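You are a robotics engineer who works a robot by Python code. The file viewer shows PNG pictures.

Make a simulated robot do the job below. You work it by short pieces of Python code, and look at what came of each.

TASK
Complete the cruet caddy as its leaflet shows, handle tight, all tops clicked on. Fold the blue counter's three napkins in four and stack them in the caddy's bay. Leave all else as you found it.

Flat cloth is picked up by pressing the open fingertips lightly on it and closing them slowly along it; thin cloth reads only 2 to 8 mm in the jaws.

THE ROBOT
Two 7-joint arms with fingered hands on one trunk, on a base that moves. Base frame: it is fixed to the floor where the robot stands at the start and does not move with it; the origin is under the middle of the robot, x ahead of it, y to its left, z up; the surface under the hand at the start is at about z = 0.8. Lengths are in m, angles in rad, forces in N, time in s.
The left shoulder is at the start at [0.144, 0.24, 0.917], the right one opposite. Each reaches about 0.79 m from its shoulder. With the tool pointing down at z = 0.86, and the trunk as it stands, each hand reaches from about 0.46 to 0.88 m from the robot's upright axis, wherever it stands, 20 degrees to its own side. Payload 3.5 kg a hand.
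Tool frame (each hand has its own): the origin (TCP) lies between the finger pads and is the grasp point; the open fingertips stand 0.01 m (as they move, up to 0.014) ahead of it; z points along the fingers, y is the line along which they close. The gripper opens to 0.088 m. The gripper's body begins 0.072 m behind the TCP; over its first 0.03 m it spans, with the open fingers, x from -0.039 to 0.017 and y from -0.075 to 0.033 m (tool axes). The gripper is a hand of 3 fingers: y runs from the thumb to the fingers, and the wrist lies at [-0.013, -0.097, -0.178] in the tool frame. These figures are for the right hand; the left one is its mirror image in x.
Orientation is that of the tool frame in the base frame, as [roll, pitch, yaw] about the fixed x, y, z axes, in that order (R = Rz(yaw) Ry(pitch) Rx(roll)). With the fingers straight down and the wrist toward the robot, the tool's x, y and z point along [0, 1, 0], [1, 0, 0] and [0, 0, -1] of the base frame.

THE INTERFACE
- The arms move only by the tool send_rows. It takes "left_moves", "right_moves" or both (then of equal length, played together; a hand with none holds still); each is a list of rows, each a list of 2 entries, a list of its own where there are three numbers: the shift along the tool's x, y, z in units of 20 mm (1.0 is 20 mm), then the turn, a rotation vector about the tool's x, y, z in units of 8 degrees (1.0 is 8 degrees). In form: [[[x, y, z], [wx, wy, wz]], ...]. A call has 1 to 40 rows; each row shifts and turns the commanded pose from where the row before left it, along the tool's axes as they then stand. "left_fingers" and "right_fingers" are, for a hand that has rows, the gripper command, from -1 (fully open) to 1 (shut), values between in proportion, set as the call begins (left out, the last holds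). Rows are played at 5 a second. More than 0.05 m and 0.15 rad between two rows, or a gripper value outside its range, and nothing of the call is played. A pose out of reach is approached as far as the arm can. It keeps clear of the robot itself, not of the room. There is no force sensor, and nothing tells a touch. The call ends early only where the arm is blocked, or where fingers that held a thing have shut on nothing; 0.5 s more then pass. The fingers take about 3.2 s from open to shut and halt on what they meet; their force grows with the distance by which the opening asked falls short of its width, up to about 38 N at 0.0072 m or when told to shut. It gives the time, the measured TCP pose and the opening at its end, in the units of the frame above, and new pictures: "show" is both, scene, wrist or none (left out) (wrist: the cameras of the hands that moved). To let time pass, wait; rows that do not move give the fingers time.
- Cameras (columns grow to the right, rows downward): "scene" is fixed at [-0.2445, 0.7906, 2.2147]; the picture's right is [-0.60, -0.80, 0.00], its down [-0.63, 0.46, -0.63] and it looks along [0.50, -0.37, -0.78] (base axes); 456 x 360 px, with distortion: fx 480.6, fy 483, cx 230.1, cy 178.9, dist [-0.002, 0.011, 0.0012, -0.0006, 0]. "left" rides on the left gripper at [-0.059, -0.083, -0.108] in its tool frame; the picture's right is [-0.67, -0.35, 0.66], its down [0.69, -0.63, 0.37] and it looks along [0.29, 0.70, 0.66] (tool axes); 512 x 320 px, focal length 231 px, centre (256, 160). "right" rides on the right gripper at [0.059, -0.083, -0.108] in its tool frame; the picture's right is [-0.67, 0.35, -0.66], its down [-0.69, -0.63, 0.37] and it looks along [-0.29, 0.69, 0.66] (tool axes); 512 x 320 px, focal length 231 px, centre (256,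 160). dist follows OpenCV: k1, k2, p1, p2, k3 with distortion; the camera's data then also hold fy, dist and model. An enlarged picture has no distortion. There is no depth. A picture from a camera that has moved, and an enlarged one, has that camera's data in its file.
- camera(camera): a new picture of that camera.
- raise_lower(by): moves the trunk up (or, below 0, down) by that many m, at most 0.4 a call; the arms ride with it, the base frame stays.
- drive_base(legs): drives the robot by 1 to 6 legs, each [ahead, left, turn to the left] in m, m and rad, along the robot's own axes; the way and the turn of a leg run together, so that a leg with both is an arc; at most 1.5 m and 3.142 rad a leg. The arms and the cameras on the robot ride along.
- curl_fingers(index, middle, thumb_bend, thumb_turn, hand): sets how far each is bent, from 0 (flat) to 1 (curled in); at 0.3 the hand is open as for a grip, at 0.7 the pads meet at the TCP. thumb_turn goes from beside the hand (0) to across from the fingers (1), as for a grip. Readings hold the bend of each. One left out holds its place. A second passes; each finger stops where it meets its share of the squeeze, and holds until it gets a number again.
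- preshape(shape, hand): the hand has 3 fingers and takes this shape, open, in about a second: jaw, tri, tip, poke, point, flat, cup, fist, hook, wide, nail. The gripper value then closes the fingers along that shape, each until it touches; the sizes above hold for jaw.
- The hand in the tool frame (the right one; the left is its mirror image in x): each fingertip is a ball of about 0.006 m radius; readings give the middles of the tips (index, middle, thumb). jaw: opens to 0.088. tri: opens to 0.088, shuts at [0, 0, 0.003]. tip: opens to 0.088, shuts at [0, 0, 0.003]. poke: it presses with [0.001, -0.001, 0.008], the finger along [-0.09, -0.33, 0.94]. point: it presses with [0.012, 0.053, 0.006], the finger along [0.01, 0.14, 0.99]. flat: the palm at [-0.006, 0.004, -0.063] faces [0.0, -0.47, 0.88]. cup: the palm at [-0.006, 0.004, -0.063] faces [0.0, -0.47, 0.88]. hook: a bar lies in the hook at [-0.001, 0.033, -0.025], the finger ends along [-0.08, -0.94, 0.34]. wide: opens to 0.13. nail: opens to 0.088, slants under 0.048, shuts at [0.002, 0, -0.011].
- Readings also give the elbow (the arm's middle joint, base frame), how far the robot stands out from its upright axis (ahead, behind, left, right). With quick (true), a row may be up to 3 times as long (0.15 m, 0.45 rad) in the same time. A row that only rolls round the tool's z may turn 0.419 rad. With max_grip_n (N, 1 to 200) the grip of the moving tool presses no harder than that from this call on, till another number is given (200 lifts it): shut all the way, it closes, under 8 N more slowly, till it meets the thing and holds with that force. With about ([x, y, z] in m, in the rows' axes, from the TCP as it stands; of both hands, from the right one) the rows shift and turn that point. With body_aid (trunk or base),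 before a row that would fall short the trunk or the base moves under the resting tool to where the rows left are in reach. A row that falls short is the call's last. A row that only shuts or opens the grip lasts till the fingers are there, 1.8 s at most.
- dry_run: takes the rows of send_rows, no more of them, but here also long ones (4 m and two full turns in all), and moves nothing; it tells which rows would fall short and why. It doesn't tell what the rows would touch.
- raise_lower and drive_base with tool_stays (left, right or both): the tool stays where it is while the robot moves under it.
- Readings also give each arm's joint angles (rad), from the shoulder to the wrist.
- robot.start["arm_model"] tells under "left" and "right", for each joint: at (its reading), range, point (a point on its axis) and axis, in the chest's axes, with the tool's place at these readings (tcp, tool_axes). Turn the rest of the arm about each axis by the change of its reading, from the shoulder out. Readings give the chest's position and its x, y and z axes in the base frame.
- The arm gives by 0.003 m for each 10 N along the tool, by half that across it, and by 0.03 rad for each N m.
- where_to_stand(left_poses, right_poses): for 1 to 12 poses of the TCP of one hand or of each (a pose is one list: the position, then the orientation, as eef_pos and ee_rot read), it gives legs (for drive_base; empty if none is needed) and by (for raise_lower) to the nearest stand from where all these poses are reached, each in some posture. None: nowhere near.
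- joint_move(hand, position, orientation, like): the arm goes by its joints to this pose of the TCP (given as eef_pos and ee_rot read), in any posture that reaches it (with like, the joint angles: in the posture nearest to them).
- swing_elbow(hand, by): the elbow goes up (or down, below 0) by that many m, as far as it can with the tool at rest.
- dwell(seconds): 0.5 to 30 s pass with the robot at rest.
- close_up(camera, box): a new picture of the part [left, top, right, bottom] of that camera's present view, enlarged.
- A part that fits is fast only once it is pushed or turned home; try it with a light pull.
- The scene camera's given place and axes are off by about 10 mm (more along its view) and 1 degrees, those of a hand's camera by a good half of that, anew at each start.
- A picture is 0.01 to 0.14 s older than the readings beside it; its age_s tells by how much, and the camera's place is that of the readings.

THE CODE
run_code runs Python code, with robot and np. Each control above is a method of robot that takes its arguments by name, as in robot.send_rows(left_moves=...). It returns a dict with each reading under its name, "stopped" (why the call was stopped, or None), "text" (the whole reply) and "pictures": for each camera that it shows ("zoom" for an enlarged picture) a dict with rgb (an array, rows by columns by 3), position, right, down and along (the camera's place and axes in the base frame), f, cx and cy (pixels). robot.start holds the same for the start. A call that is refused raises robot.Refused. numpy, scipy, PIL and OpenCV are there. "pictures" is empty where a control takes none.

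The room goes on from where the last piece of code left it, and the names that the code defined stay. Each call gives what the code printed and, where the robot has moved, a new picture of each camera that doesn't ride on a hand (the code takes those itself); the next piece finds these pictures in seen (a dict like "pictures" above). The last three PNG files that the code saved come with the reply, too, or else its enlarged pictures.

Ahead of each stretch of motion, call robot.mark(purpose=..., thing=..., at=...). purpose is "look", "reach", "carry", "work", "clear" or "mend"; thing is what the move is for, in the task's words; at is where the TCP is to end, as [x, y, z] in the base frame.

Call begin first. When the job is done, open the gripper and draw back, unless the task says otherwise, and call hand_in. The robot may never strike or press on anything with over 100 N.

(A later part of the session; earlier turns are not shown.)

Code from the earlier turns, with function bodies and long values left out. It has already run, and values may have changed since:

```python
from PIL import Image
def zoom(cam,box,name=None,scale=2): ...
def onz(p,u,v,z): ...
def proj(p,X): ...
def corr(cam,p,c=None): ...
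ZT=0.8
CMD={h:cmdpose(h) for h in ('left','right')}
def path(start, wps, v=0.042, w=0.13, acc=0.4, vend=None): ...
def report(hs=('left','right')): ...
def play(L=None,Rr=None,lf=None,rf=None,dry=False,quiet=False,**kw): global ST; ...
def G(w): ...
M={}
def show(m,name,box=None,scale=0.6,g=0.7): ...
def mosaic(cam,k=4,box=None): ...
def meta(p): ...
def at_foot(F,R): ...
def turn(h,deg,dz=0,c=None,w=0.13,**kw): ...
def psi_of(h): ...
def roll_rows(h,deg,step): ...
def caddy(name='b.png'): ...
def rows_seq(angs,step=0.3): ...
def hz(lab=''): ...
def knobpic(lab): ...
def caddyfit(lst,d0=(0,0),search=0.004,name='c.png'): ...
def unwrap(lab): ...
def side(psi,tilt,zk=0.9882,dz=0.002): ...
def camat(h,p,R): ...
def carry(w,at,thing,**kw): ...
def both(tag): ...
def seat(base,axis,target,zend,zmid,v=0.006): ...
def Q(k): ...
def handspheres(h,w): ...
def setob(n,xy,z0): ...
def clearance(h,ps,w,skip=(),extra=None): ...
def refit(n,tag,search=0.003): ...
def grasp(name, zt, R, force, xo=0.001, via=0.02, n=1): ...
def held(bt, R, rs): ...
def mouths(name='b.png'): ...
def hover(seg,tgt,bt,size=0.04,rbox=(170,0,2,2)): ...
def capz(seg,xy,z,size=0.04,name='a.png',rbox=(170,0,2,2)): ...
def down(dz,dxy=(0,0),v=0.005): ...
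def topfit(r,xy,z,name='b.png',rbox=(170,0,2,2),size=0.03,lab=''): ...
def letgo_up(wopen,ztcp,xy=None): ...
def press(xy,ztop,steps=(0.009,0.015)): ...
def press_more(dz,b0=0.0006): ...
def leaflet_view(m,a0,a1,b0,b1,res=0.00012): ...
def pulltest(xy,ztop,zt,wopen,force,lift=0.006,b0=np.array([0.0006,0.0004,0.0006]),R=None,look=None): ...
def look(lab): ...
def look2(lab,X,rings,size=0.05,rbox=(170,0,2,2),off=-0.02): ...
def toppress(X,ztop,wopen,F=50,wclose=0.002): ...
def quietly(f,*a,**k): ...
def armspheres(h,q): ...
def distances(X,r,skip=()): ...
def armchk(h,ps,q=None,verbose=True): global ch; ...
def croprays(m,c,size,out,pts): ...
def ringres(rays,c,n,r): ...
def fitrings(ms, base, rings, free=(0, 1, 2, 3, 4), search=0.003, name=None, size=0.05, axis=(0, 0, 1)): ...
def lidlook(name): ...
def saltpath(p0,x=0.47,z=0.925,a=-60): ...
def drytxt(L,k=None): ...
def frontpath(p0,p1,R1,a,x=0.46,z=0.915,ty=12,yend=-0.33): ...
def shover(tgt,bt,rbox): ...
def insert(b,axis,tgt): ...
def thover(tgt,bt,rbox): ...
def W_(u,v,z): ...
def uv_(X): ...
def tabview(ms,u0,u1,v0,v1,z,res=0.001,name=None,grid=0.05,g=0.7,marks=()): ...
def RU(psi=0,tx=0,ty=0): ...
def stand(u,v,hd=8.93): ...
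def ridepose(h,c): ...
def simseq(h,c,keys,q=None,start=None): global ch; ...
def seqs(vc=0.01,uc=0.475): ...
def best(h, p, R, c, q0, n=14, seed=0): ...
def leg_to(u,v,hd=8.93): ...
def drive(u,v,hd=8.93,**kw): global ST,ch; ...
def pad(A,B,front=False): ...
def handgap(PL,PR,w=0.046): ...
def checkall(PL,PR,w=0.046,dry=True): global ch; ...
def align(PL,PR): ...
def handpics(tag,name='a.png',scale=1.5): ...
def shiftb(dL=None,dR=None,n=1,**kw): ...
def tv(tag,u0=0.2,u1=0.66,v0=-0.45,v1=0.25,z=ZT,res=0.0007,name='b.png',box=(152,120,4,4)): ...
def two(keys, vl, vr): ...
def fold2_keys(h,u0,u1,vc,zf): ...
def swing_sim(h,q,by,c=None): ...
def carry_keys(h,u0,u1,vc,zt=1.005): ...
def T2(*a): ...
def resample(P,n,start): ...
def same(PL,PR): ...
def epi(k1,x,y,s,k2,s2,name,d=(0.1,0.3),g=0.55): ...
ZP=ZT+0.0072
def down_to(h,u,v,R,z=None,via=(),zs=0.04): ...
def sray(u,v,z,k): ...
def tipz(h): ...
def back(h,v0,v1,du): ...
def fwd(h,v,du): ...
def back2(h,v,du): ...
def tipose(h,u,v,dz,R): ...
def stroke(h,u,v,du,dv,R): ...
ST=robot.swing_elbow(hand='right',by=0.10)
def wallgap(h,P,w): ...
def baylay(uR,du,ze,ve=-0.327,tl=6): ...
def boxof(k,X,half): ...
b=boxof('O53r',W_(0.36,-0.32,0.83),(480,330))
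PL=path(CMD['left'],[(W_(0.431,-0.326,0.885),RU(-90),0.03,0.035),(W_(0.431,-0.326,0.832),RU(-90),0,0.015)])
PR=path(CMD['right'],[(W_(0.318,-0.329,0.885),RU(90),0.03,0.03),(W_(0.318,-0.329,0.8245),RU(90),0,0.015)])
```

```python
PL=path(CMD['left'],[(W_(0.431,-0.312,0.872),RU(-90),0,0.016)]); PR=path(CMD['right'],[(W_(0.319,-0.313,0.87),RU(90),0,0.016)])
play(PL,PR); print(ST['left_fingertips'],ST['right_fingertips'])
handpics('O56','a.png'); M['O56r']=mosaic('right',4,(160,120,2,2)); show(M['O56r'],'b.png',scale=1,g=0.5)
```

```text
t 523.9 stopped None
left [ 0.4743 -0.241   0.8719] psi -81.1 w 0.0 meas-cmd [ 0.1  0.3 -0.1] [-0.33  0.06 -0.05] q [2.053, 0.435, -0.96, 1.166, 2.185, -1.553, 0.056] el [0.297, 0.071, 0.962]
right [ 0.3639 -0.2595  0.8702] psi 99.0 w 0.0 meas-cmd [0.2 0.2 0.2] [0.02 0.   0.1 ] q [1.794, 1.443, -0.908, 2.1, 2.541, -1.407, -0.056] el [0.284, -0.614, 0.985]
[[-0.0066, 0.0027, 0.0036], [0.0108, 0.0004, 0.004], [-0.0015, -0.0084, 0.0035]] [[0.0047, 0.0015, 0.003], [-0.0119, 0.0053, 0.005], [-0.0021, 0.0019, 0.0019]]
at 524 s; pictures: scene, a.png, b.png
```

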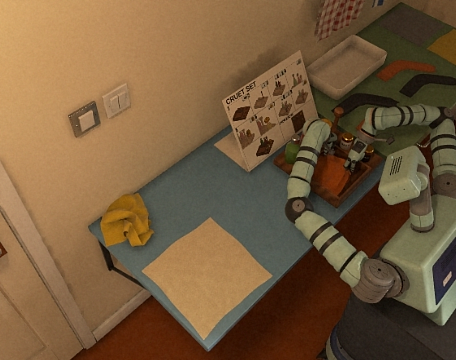

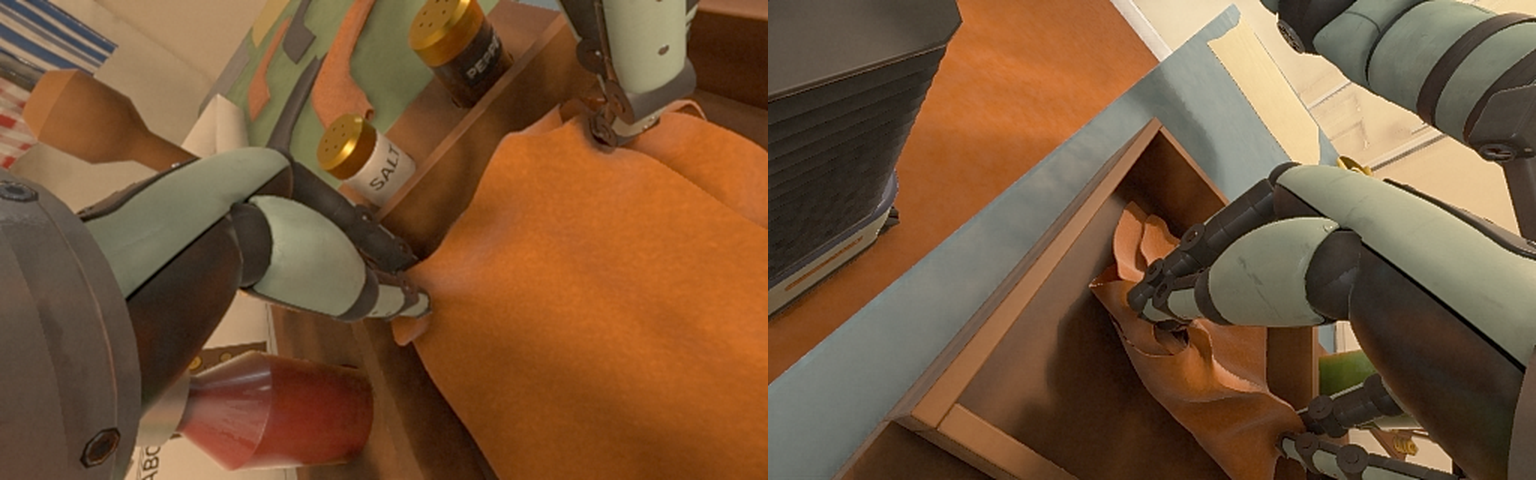

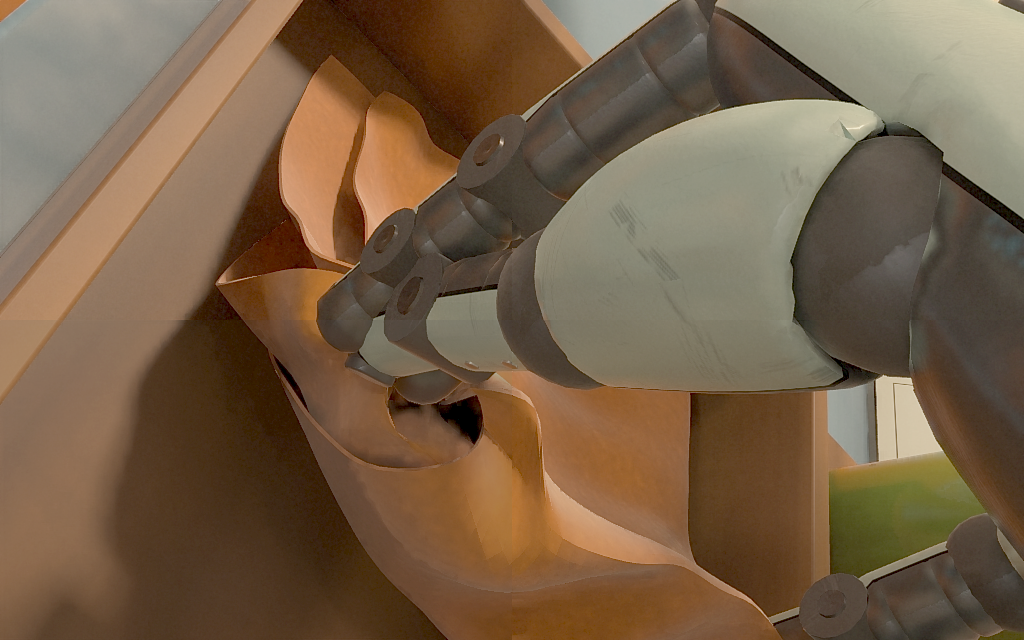

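```python
keys=[(0.319,-0.265,0.975,0.04,0.024),(0.32,-0.17,1.01,0.04,0.028),(0.32,-0.085,0.995,0.02,0.025),(0.32,-0.08,0.96,0,0.018)]
PR=path(CMD['right'],[(W_(u,v,z),RU(90),b,s) for u,v,z,b,s in keys])
PL=[(p+W_(0.112,0.001,0.002),RU(-90)) for p,R in PR]
if checkall(PL,PR,0.0):
    play(PL,PR)
    handpics('O57'); M['O57']=mosaic('scene',6,(230,110,2,2)); show(M['O57'],'b.png',scale=1)
```

```text
clearance mm {}
arm: ik err 0.000 end elbow [0.236 0.229 0.992] q [ 1.99  1.01 -0.8   1.41  2.64 -1.92  0.05] {}
clearance mm {}
arm: ik err 0.000 end elbow [ 0.354 -0.396  1.047] q [ 2.29  0.71 -1.09  1.61  2.39 -1.44  0.35] {}
hand gap mm 53 at 1
15 rows; ['every row is in reach']
t 528.6 stopped None
left [ 0.4388 -0.0108  0.9617] psi -81.0 w 0.0 meas-cmd [-0.2  0.2 -0.3] [0.32 0.05 0.07] q [2.011, 1.019, -0.824, 1.422, 2.651, -1.915, 0.063] el [0.233, 0.231, 0.996]
right [ 0.3284 -0.0291  0.9596] psi 99.0 w 0.0 meas-cmd [-0.1  0.3 -0.4] [0.02 0.   0.1 ] q [2.299, 0.726, -1.091, 1.632, 2.391, -1.438, 0.358] el [0.351, -0.397, 1.05]
at 529 s; pictures: scene, a.png, b.png
```

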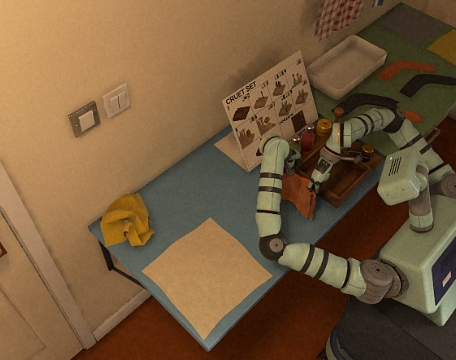

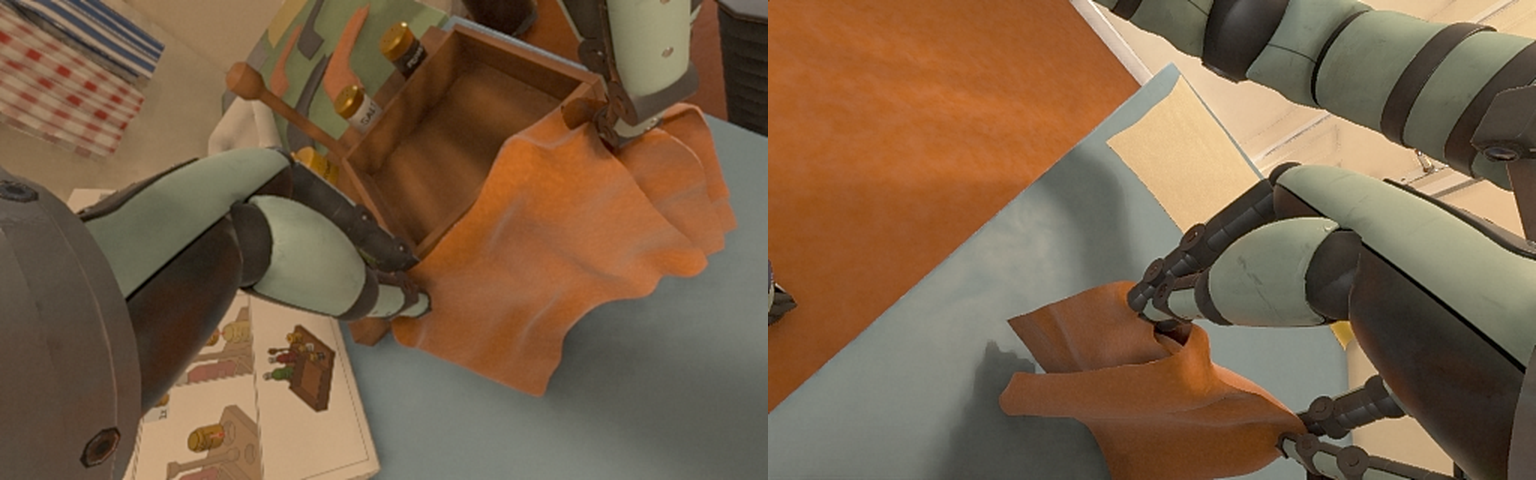

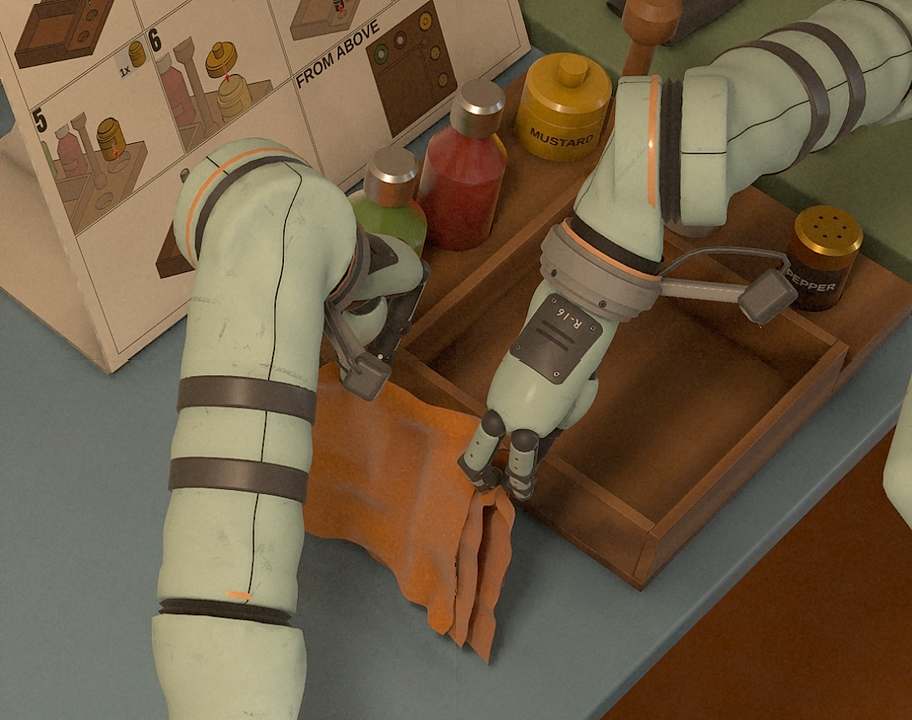

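```python
T2(('O57',488,665,1),('O57r',1006-768,320,1.5))
T2(('O57',488,665,1),('O57l',737,228,1.5))
T2(('O57',459,646,1),('O57l',722,251,1.5))
T2(('O57',442,633,1),('O57l',704,268,1.5))
for k,x,y,s in [('O57l',543,396,1.5),('O57r',1002-768,405,1.5),('O57r',1015-768,376,1.5)]:
    for zz in (0.82,0.835): print(k,uv_(onz(corr(M[k]['cam'],meta(M[k])),x/s,y/s,zz)).round(3))
M['O58r']=mosaic('right',4,(128,160,2,2)); show(M['O58r'],'a.png',scale=1,g=0.5)
z=zoom('scene',(275,170,330,225)); show(z,'b.png',scale=2,g=0.6)
```

```text
[ 0.298 -0.062  0.818] [0.0003 0.0003]
[ 0.298 -0.061  0.818] [0.0007 0.0007]
[ 0.315 -0.053  0.828] [0.0005 0.0005]
[ 0.327 -0.052  0.831] [0.0011 0.0011]
O57l [ 0.444 -0.046  0.82 ]
O57l [ 0.44  -0.042  0.835]
O57r [ 0.329 -0.107  0.82 ]
O57r [ 0.325 -0.11   0.835]
O57r [ 0.326 -0.089  0.82 ]
O57r [ 0.322 -0.093  0.835]
at 529 s; pictures: a.png, b.png
```

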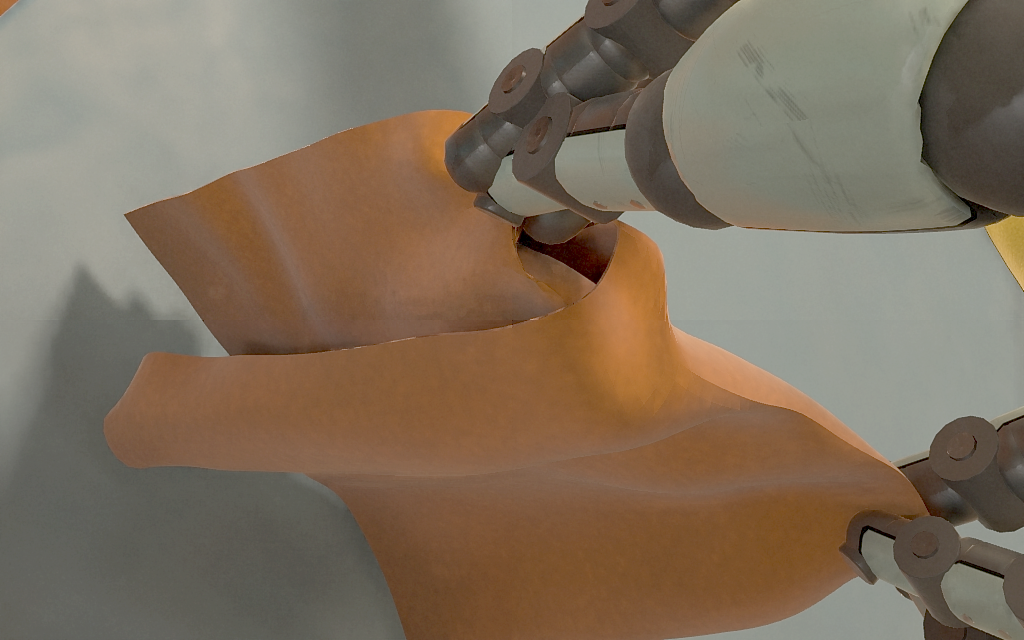

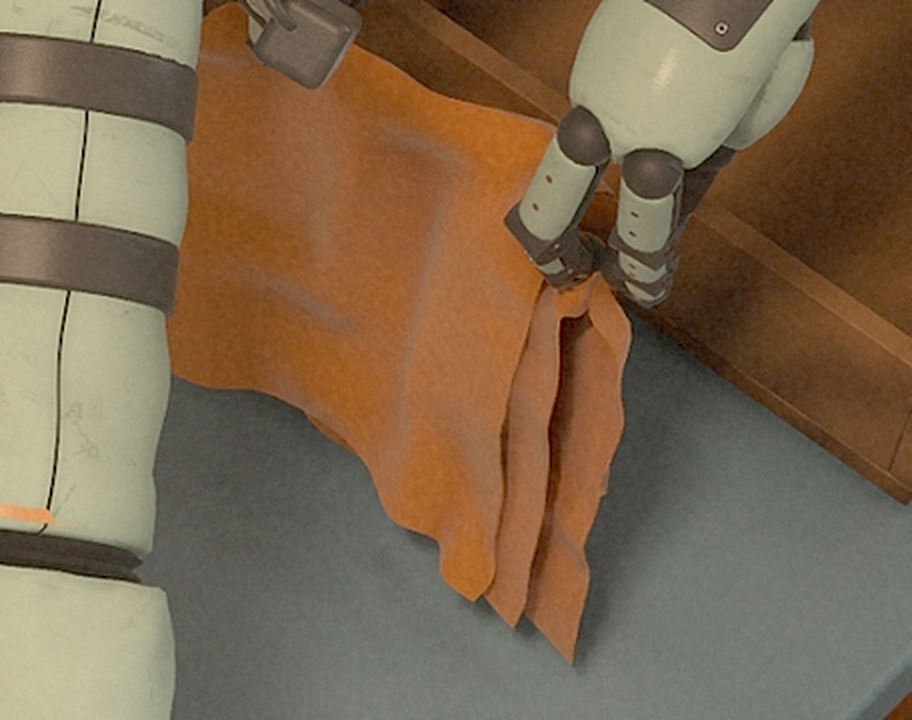

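```python
def baylay2(uR,dL,ze,ve=-0.335,z0=0.935,tl=8,first=-0.12):
    keys=[(first,z0+0.002,0.02,0.02,0),(-0.205,z0-0.008,0.03,0.022,0.2),(-0.262,max(0.885,ze+0.035),0.03,0.02,0.5),(-0.303,ze+0.014,0.02,0.016,0.85),(ve,ze,0,0.012,1)]
    PR=path(CMD['right'],[(W_(uR,v,z),RU(90,tl*f),b,s) for v,z,b,s,f in keys])
    PL=[]
    for p,R in PR:
        D=R@RU(90).T; PL.append((p+dL,D@RU(-90)))
    return PL,PR
robot.mark(purpose='carry',thing='orange napkin into the bay',at=[float(a) for a in W_(0.432,-0.335,0.835)])
PL,PR=baylay2(0.32,CMD['left'][0]-CMD['right'][0],0.833)
print(PL[-1][1][:,2],PR[-1][1][:,2])
ok=checkall(PL,PR,0.0); g=min(wallgap('left',PL,0.0),wallgap('right',PR,0.0)); wallgap('left',PL[-1:],0.026); wallgap('right',PR[-1:],0.026)
if ok and g>0.003:
    play(PL,PR)
    handpics('O59'); M['O59']=mosaic('scene',6,(250,110,2,2)); show(M['O59'],'b.png',scale=1)
    M['O59r']=mosaic('right',4,(160,60,2,3)); show(M['O59r'],'c.png',scale=0.9,g=0.5)
```

```text
[ 0.0216 -0.1375 -0.9903] [ 0.0216 -0.1375 -0.9903]
clearance mm {'green': (18, 16, 16), 'handle': (25, 16, 7), 'red': (35, 16, 15)}
arm: ik err 0.000 end elbow [0.299 0.072 0.914] q [ 1.91  0.4  -0.9   1.2   2.04 -1.38 -0.04] {'green': (46, 16, 12), 'table': (58, 16, 4)}
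clearance mm {'pepper': (31, 16, 13)}
arm: ik err 0.000 end elbow [ 0.287 -0.614  0.98 ] q [ 1.8   1.44 -1.    2.12  2.46 -1.47 -0.04] {}
hand gap mm 53 at 16
17 rows; ['every row is in reach']
left walls {'wl': (57, 7, 10), 'wr': (9, 16, 2), 'wf': (102, 16, 18), 'wb': (16, 15, 6)}
right walls {'wl': (56, 8, 6), 'wr': (14, 16, 12), 'wf': (27, 16, 2), 'wb': (126, 16, 8)}
left walls {'wl': (69, 0, 18), 'wr': (3, 0, 1), 'wf': (102, 0, 18), 'wb': (16, 0, 6)}
right walls {'wl': (97, 0, 7), 'wr': (7, 0, 11), 'wf': (27, 0, 2), 'wb': (125, 0, 8)}
t 533.2 stopped None
left [ 0.4788 -0.2644  0.8348] psi -81.3 w 0.0 meas-cmd [ 0.2 -1.5 -0.2] [ 0.16 -0.27 -0.16] q [1.908, 0.394, -0.897, 1.218, 2.03, -1.386, -0.033] el [0.297, 0.072, 0.916]
right [ 0.3681 -0.2815  0.8332] psi 98.9 w 0.0 meas-cmd [-0.  -0.2  0.2] [ 0.15  0.14 -0.02] q [1.789, 1.45, -0.995, 2.129, 2.463, -1.463, -0.033] el [0.283, -0.615, 0.984]
at 533 s; pictures: scene, a.png, b.png, c.png
```

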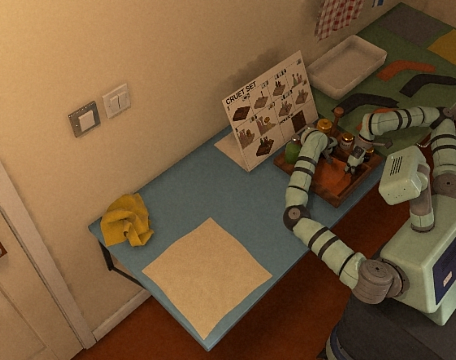

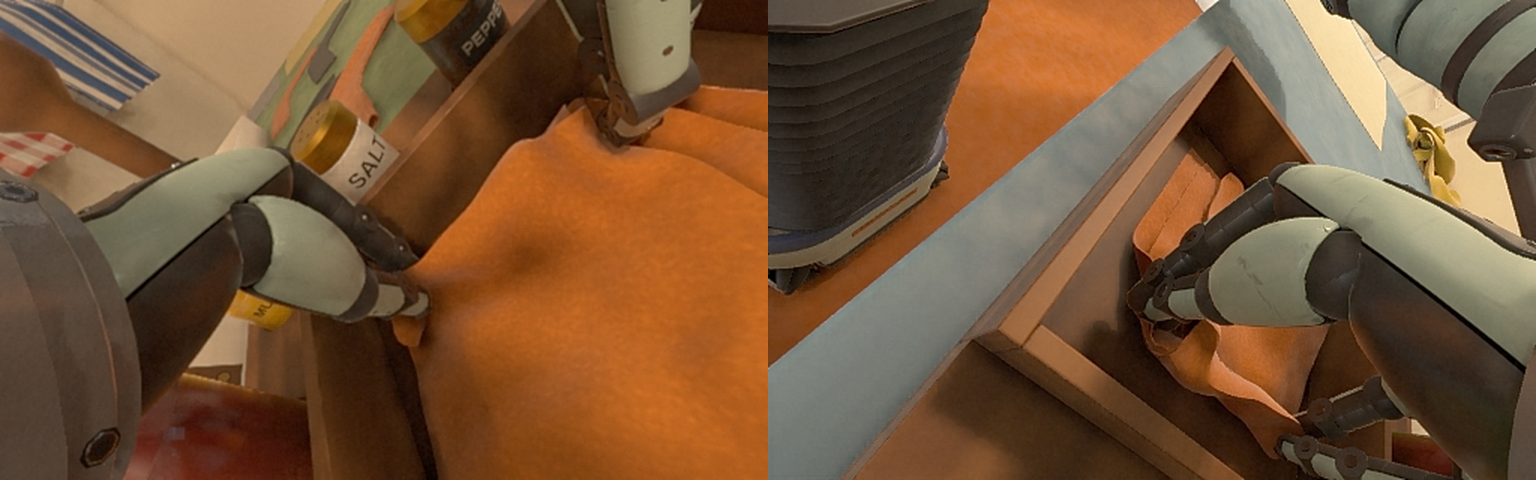

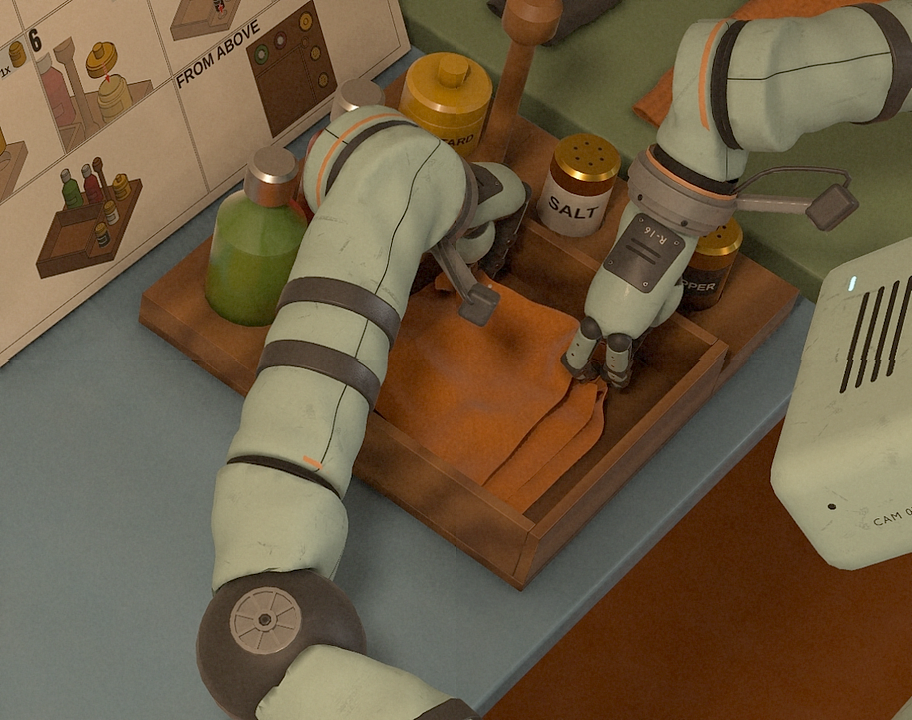

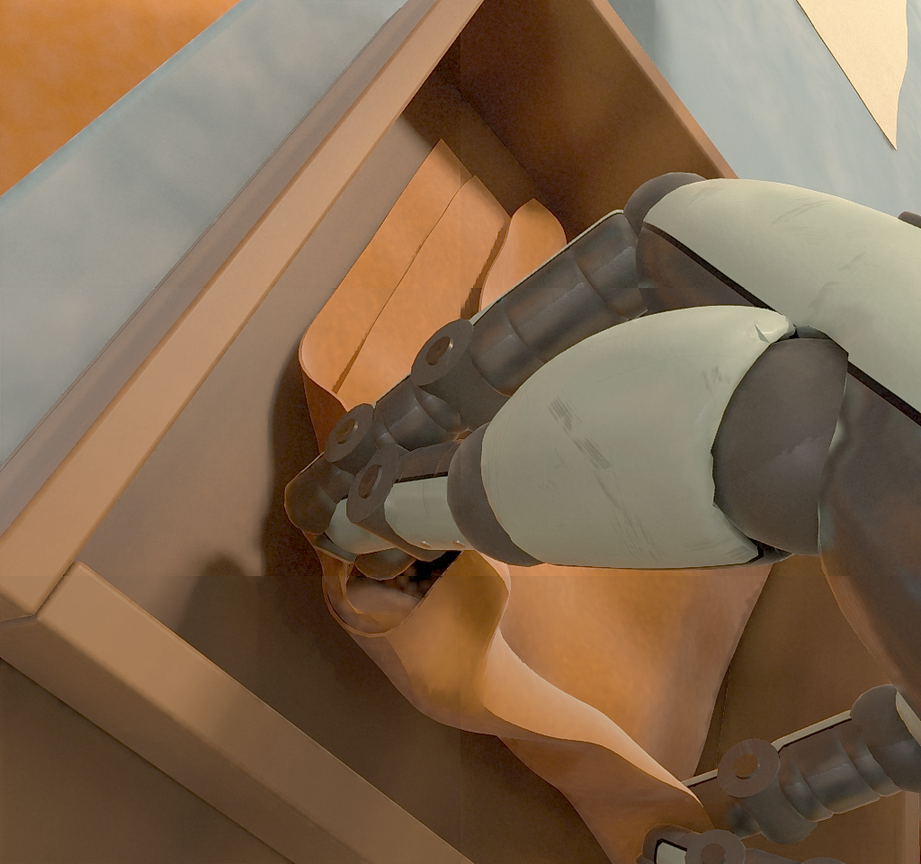

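```python
robot.mark(purpose='clear',thing='orange napkin',at=[float(a) for a in W_(0.43,-0.24,0.93)])
play([CMD['left']],[CMD['right']],lf=G(0.024),rf=G(0.024),quiet=True); print(ST['left_grip_width'],ST['right_grip_width'])
PL=path(CMD['left'],[(W_(0.431,-0.331,0.885),RU(-90,-4),0.03,0.02),(W_(0.425,-0.23,0.935),RU(-75),0,0.035)])
PR=path(CMD['right'],[(W_(0.32,-0.332,0.885),RU(90,4),0.03,0.02),(W_(0.335,-0.31,0.935),RU(70),0,0.03)])
if checkall(PL,PR,0.028):
    play(PL,PR)
    M['O60l']=mosaic('left',4); M['O60r']=mosaic('right',4)
    tabview([M['O60l']],0.26,0.49,-0.39,-0.17,0.815,0.0003,'a.png',grid=0.02,g=0.55); tabview([M['O60r']],0.26,0.49,-0.39,-0.17,0.815,0.0003,'b.png',grid=0.02,g=0.55)
    M['O60']=mosaic('scene',6,(250,110,2,2)); show(M['O60'],'c.png',scale=1)
```

```text
0.024 0.0231
clearance mm {'handle': (23, 0, 7), 'green': (23, 0, 16), 'salt': (30, 0, 2), 'red': (35, 0, 15)}
arm: ik err 0.000 end elbow [0.278 0.147 0.995] q [ 2.08  0.72 -0.94  1.44  2.2  -1.6   0.4 ] {'green': (51, 0, 12), 'table': (66, 0, 4)}
clearance mm {'pepper': (32, 0, 12)}
arm: ik err 0.000 end elbow [ 0.281 -0.608  1.02 ] q [ 2.02  1.46 -0.97  2.05  2.46 -1.44  0.35] {}
hand gap mm 48 at 6
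8 rows; ['every row is in reach']
t 537.3 stopped None
left [ 0.4556 -0.1609  0.9343] psi -66.0 w 0.0249 meas-cmd [ 0.1  0.3 -0.7] [0.04 0.14 0.08] q [2.087, 0.719, -0.93, 1.454, 2.203, -1.613, 0.421] el [0.276, 0.149, 0.996]
right [ 0.3792 -0.2544  0.935 ] psi 78.8 w 0.0231 meas-cmd [ 0.1 -0.2  0. ] [-0.09  0.02 -0.14] q [2.016, 1.463, -0.953, 2.061, 2.47, -1.449, 0.374] el [0.278, -0.608, 1.021]
at 537 s; pictures: scene, a.png, b.png, c.png
```

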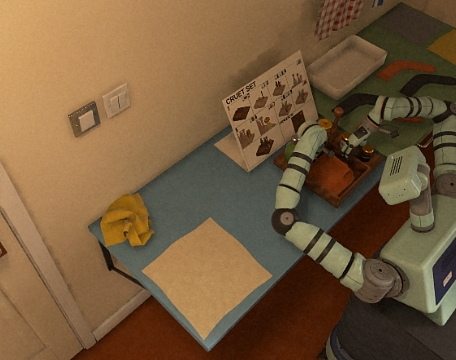

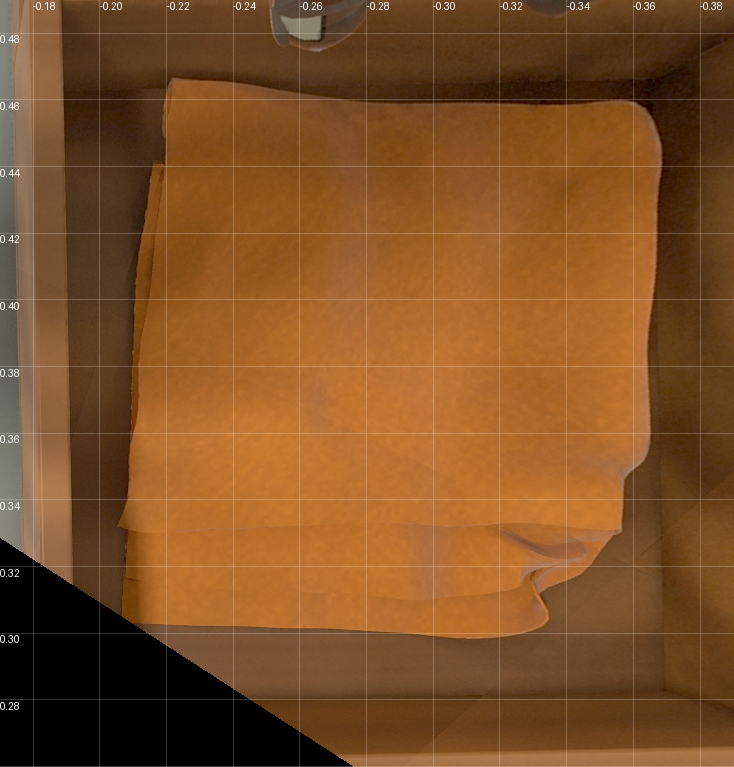

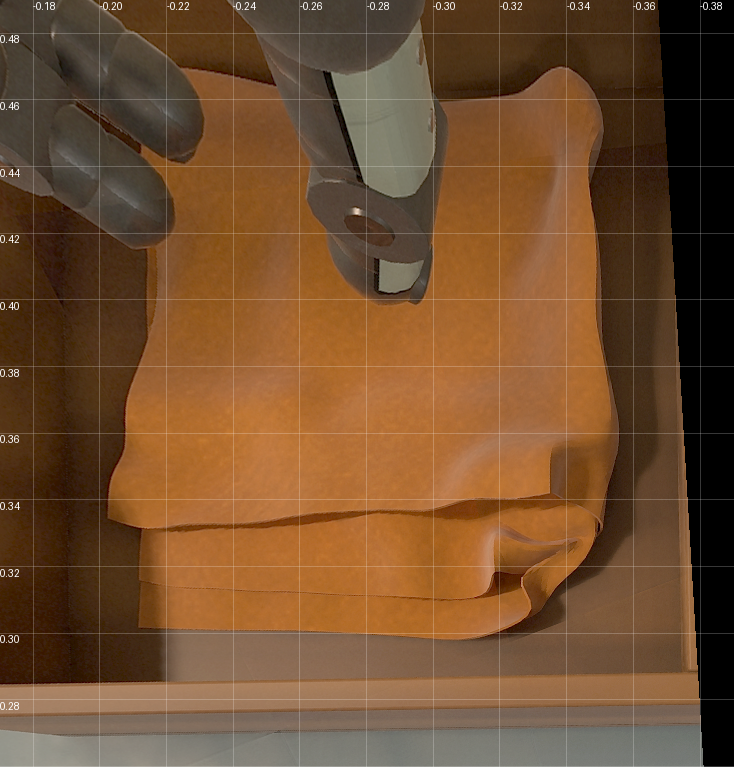

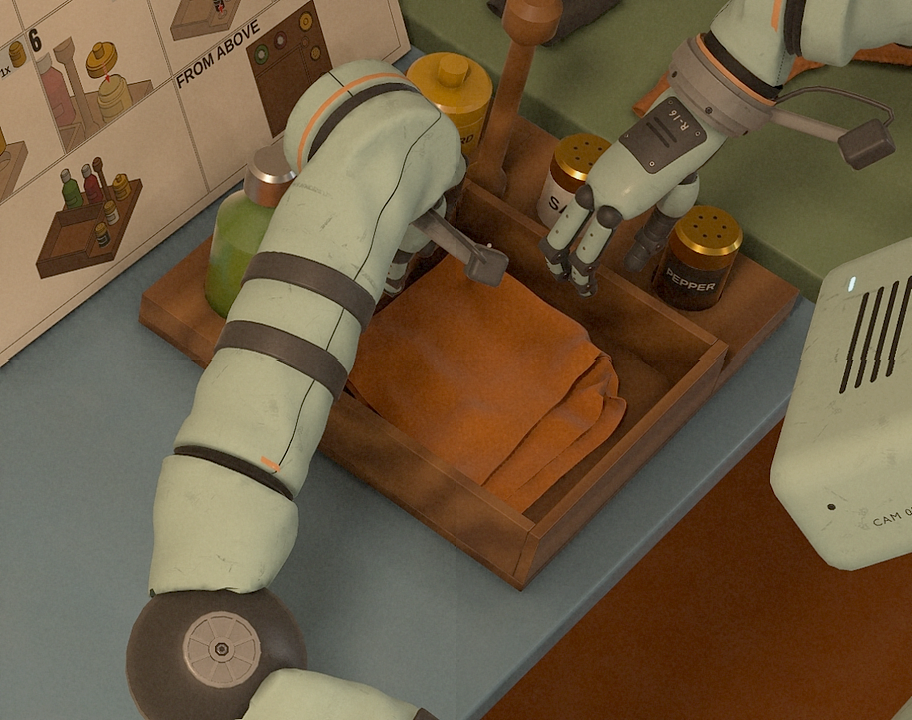

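```python
robot.mark(purpose='reach',thing='beige napkin',at=[float(a) for a in W_(0.4155,0.435,ZP)])
PL=path(CMD['left'],[(W_(0.416,0.063,0.875),RU(0,-0.8),0,0.042)])
PR=path(CMD['right'],[(W_(0.39,-0.21,0.925),RU(20,-0.8),0.04,0.04),(W_(0.411,-0.157,0.89),RU(0,-0.8),0,0.035)])
PL,PR=same(PL,PR); wallgap('right',PR,0.034); wallgap('left',PL,0.034)
if checkall(PL,PR,0.034):
    play(PL,PR,lf=G(0.034),rf=G(0.034))
    M['P0']=mosaic('scene',6,(250,110,2,2)); show(M['P0'],'c.png',scale=1)
    drive(-0.16,0.19); report()
    print(uv_(CMD['left'][0]),uv_(CMD['right'][0]))
    M['B0']=mosaic('scene',6,(76,180,3,3)); tabview([M['B0']],0.22,0.62,0.13,0.53,ZT+0.001,0.0005,'b.png',grid=0.025)
```

```text
right walls {'wl': (28, 12, 5), 'wr': (83, 0, 10), 'wf': (85, 0, 10), 'wb': (42, 12, 5)}
left walls {'wl': (54, 3, 0), 'wr': (141, 0, 1), 'wf': (145, 2, 10), 'wb': (61, 3, 5)}
clearance mm {}
arm: ik err 0.000 end elbow [0.1   0.325 1.011] q [ 1.92  1.59 -1.1   2.14  1.82 -1.6   1.55] {}
clearance mm {}
arm: ik err 0.000 end elbow [ 0.335 -0.406  1.089] q [ 2.47  0.78 -1.53  1.81  1.92 -1.72  2.12] {}
hand gap mm 46 at 1
13 rows; ['every row is in reach']
t 541.0 stopped None
left [0.4013 0.127  0.8746] psi 8.8 w 0.0337 meas-cmd [ 0.1  0.2 -0.4] [-0.29 -0.02 -0.15] q [1.955, 1.593, -1.122, 2.15, 1.831, -1.604, 1.56] el [0.097, 0.327, 1.014]
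right [ 0.4298 -0.0911  0.8897] psi 8.8 w 0.033 meas-cmd [-0.6  0.2 -0.3] [ 0.01 -0.09 -0.15] q [2.475, 0.789, -1.522, 1.829, 1.923, -1.735, 2.143] el [0.332, -0.407, 1.092]
leg [-0.     0.372 -0.005] stopped None base uv [-0.161  0.196] hd 8.8
t 543.5 stopped None
left [0.3457 0.4906 0.8753] psi 8.3 w 0.0337 meas-cmd [ 0.8 -2.3  0.5] [0.04 0.08 0.01] q [1.957, 1.59, -1.122, 2.15, 1.833, -1.611, 1.564] el [0.044, 0.694, 1.014]
right [0.3729 0.272  0.8898] psi 8.3 w 0.033 meas-cmd [ 0.1 -1.9  0.4] [0.05 0.09 0.04] q [2.475, 0.791, -1.52, 1.829, 1.923, -1.733, 2.142] el [0.272, -0.042, 1.091]
[0.4172 0.4334 0.8748] [0.4108 0.2128 0.8894]
at 543 s; pictures: scene, c.png, b.png
```

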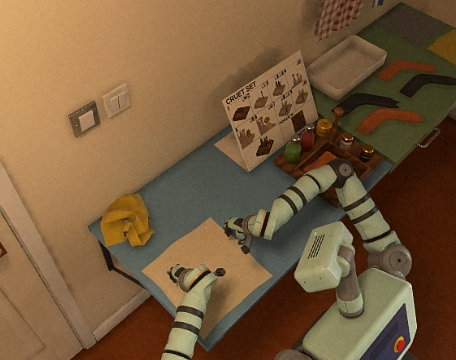

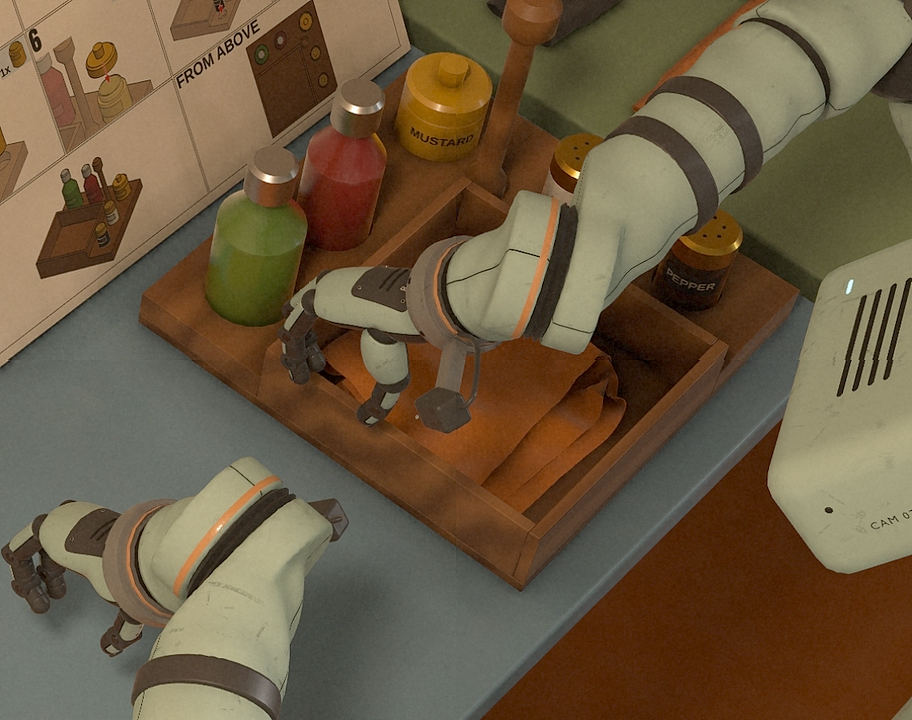

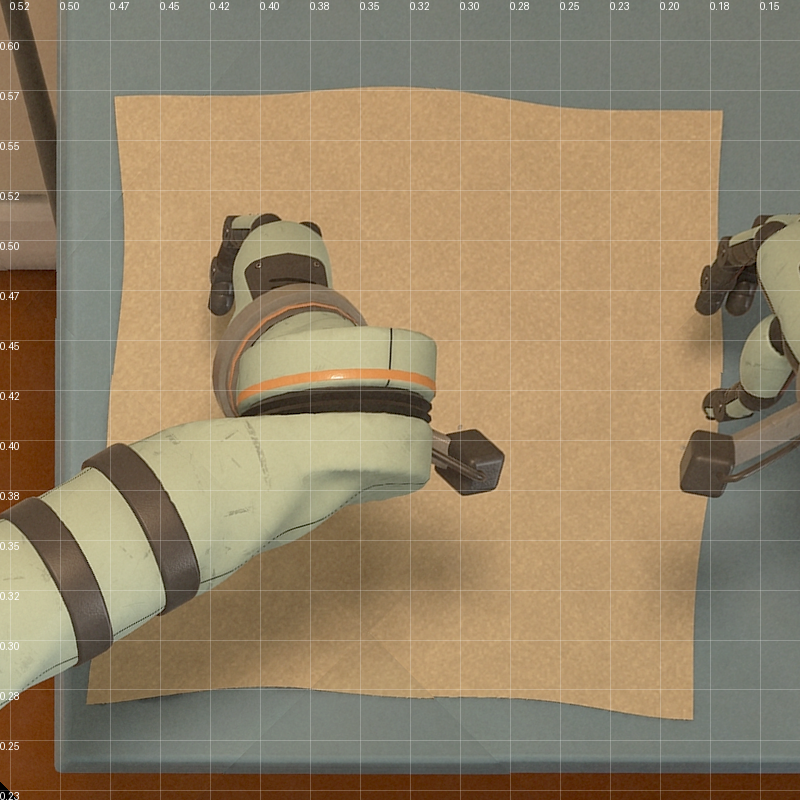

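```python
handpics('B1')
A=tabview([M['B1l']],0.5,0.62,0.13,0.53,ZT+0.001,0.0005,None,grid=0.025); B=tabview([M['B1r']],0.5,0.62,0.13,0.53,ZT+0.001,0.0005,None,grid=0.025)
Image.fromarray(np.concatenate([np.array(A),np.array(B)],0)).save('c.png')
PL,PR=align(down_to('left',0.4165,0.436,RU(1,-0.8),zs=0.03),down_to('right',0.411,0.212,RU(1,-0.8),zs=0.03))
if checkall(PL,PR,0.034):
    play(PL,PR); print(tipz('left'),tipz('right'))
    robot.mark(purpose='work',thing='beige napkin, first fold',at=[float(a) for a in W_(0.51,0.436,0.822)])
    play([CMD['left']],[CMD['right']],lf=1,rf=1,max_grip_n=15)
    print(ST['left_fingertips'],ST['right_fingertips'])
    handpics('B2'); M['B2']=mosaic('scene',6,(76,180,3,3)); tabview([M['B2']],0.22,0.62,0.13,0.53,ZT+0.001,0.0005,'b.png',grid=0.025)
```

```text
clearance mm {}
arm: ik err 0.000 end elbow [0.045 0.698 0.993] q [ 1.8   1.59 -1.18  2.21  1.59 -1.47  1.62] {}
clearance mm {}
arm: ik err 0.000 end elbow [ 0.294 -0.037  1.044] q [ 2.32  0.75 -1.58  1.89  1.7  -1.64  2.2 ] {}
hand gap mm 56 at 0
6 rows; ['every row is in reach']
t 545.1 stopped None
left [0.344  0.4943 0.8106] psi 9.7 w 0.0339 meas-cmd [ 0.2 -1.1  1.8] [-0.18  0.05 -0.24] q [1.801, 1.587, -1.164, 2.218, 1.611, -1.485, 1.63] el [0.044, 0.699, 0.994]
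right [0.3726 0.2727 0.8104] psi 9.8 w 0.0332 meas-cmd [-0.5 -0.5  1.6] [-0.12  0.   -0.12] q [2.328, 0.757, -1.58, 1.909, 1.709, -1.649, 2.211] el [0.291, -0.038, 1.05]
[0.0001 0.     0.0007] [-0.0001 -0.     -0.0007]
t 547.6 stopped None
left [0.3438 0.4941 0.8109] psi 9.7 w 0.0 meas-cmd [ 0.  -1.3  2.1] [-0.3   0.03 -0.24] q [1.803, 1.587, -1.164, 2.218, 1.613, -1.487, 1.63] el [0.044, 0.699, 0.994]
right [0.3723 0.2731 0.8107] psi 9.8 w 0.0 meas-cmd [-0.8 -0.1  1.9] [-0.12  0.   -0.12] q [2.33, 0.756, -1.58, 1.908, 1.709, -1.649, 2.211] el [0.291, -0.038, 1.05]
[[-0.0074, 0.0006, 0.0031], [0.0077, -0.0011, 0.0038], [-0.0011, -0.0094, 0.0025]] [[0.0049, 0.0013, 0.0028], [-0.0111, 0.0001, 0.0023], [-0.0011, -0.0072, 0.0018]]
at 548 s; pictures: scene, c.png, a.png, b.png
```

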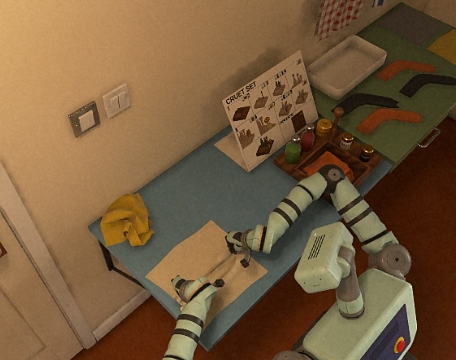

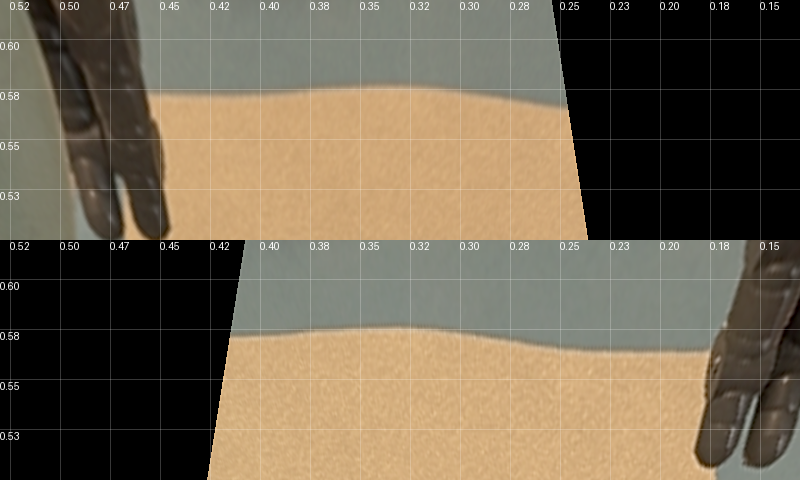

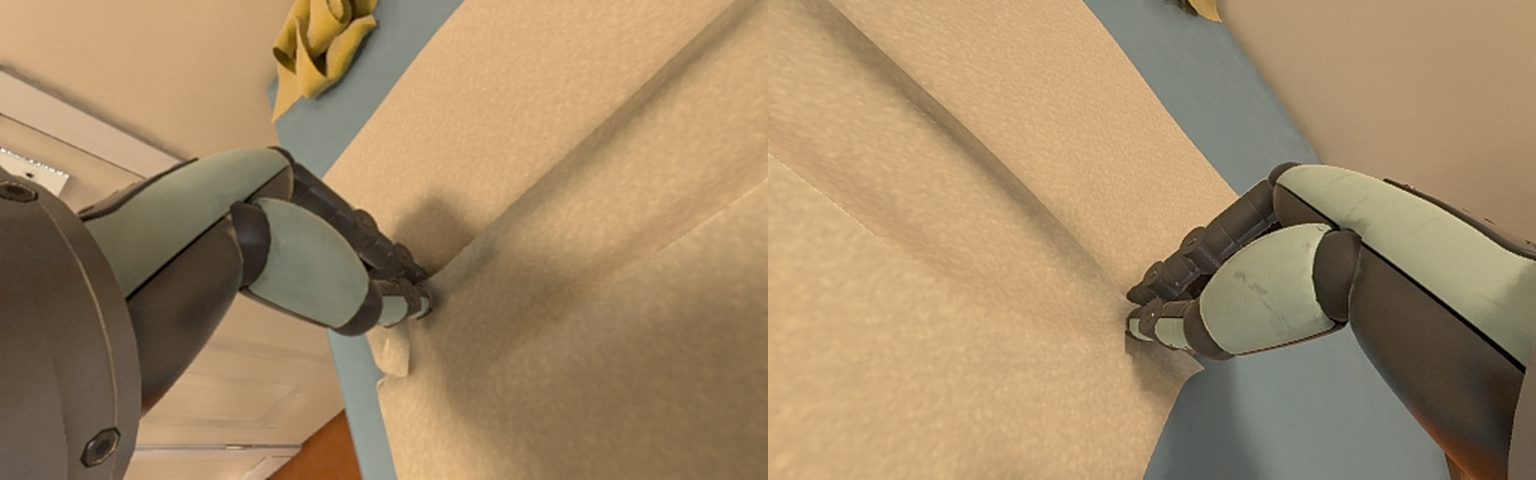

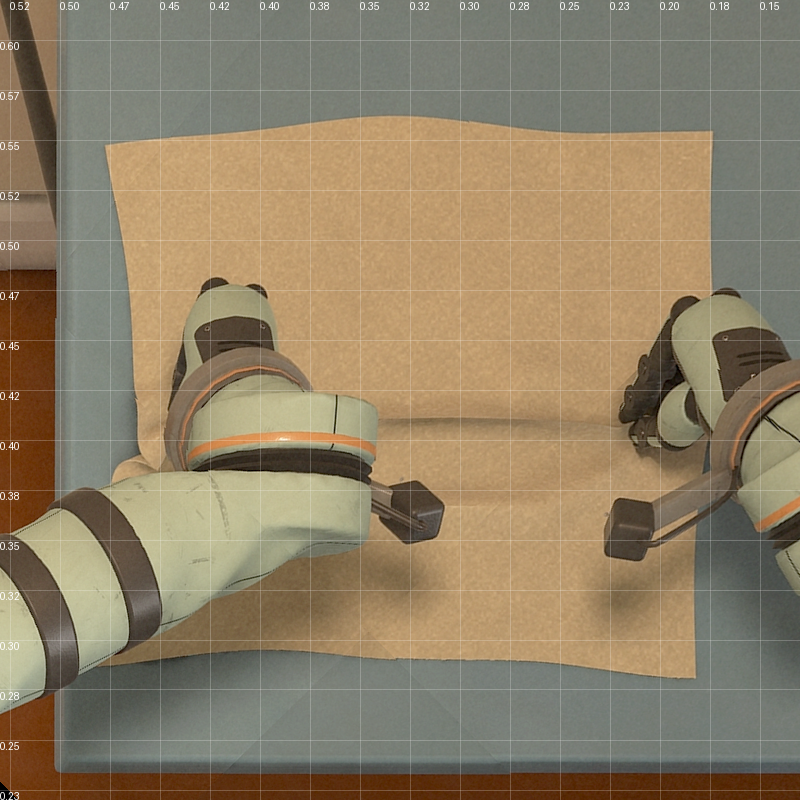

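```python
PL=path(CMD['left'],[(W_(0.4165,0.436,0.85),RU(1),0.03,0.018),(W_(0.35,0.432,0.975),RU(0,5),0,0.028)])
PR=path(CMD['right'],[(W_(0.411,0.212,0.85),RU(1),0.03,0.018),(W_(0.347,0.207,0.975),RU(0,5),0,0.028)])
PL,PR=same(PL,PR)
if checkall(PL,PR,0.0):
    play(PL,PR)
    handpics('B3'); M['B3']=mosaic('scene',6,(140,190,2,2)); show(M['B3'],'b.png',scale=1)
```

```text
clearance mm {}
arm: ik err 0.000 end elbow [0.029 0.687 1.051] q [ 2.25  1.62 -1.08  2.09  2.35 -2.01  1.69] {}
clearance mm {}
arm: ik err 0.000 end elbow [ 0.236 -0.054  1.142] q [ 2.68  0.84 -1.48  1.79  2.31 -1.86  2.11] {}
hand gap mm 58 at 0
9 rows; ['every row is in reach']
t 549.9 stopped None
left [0.2789 0.4802 0.9748] psi 8.8 w 0.0 meas-cmd [ 0.2 -0.9 -0.2] [-0.24  0.04 -0.09] q [2.255, 1.618, -1.065, 2.103, 2.375, -2.028, 1.716] el [0.029, 0.687, 1.051]
right [0.3106 0.2584 0.9761] psi 9.0 w 0.0 meas-cmd [-0.1  0.   1.1] [0.08 0.21 0.08] q [2.698, 0.85, -1.482, 1.805, 2.323, -1.855, 2.107] el [0.232, -0.056, 1.147]
at 551 s; pictures: scene, a.png, b.png
```

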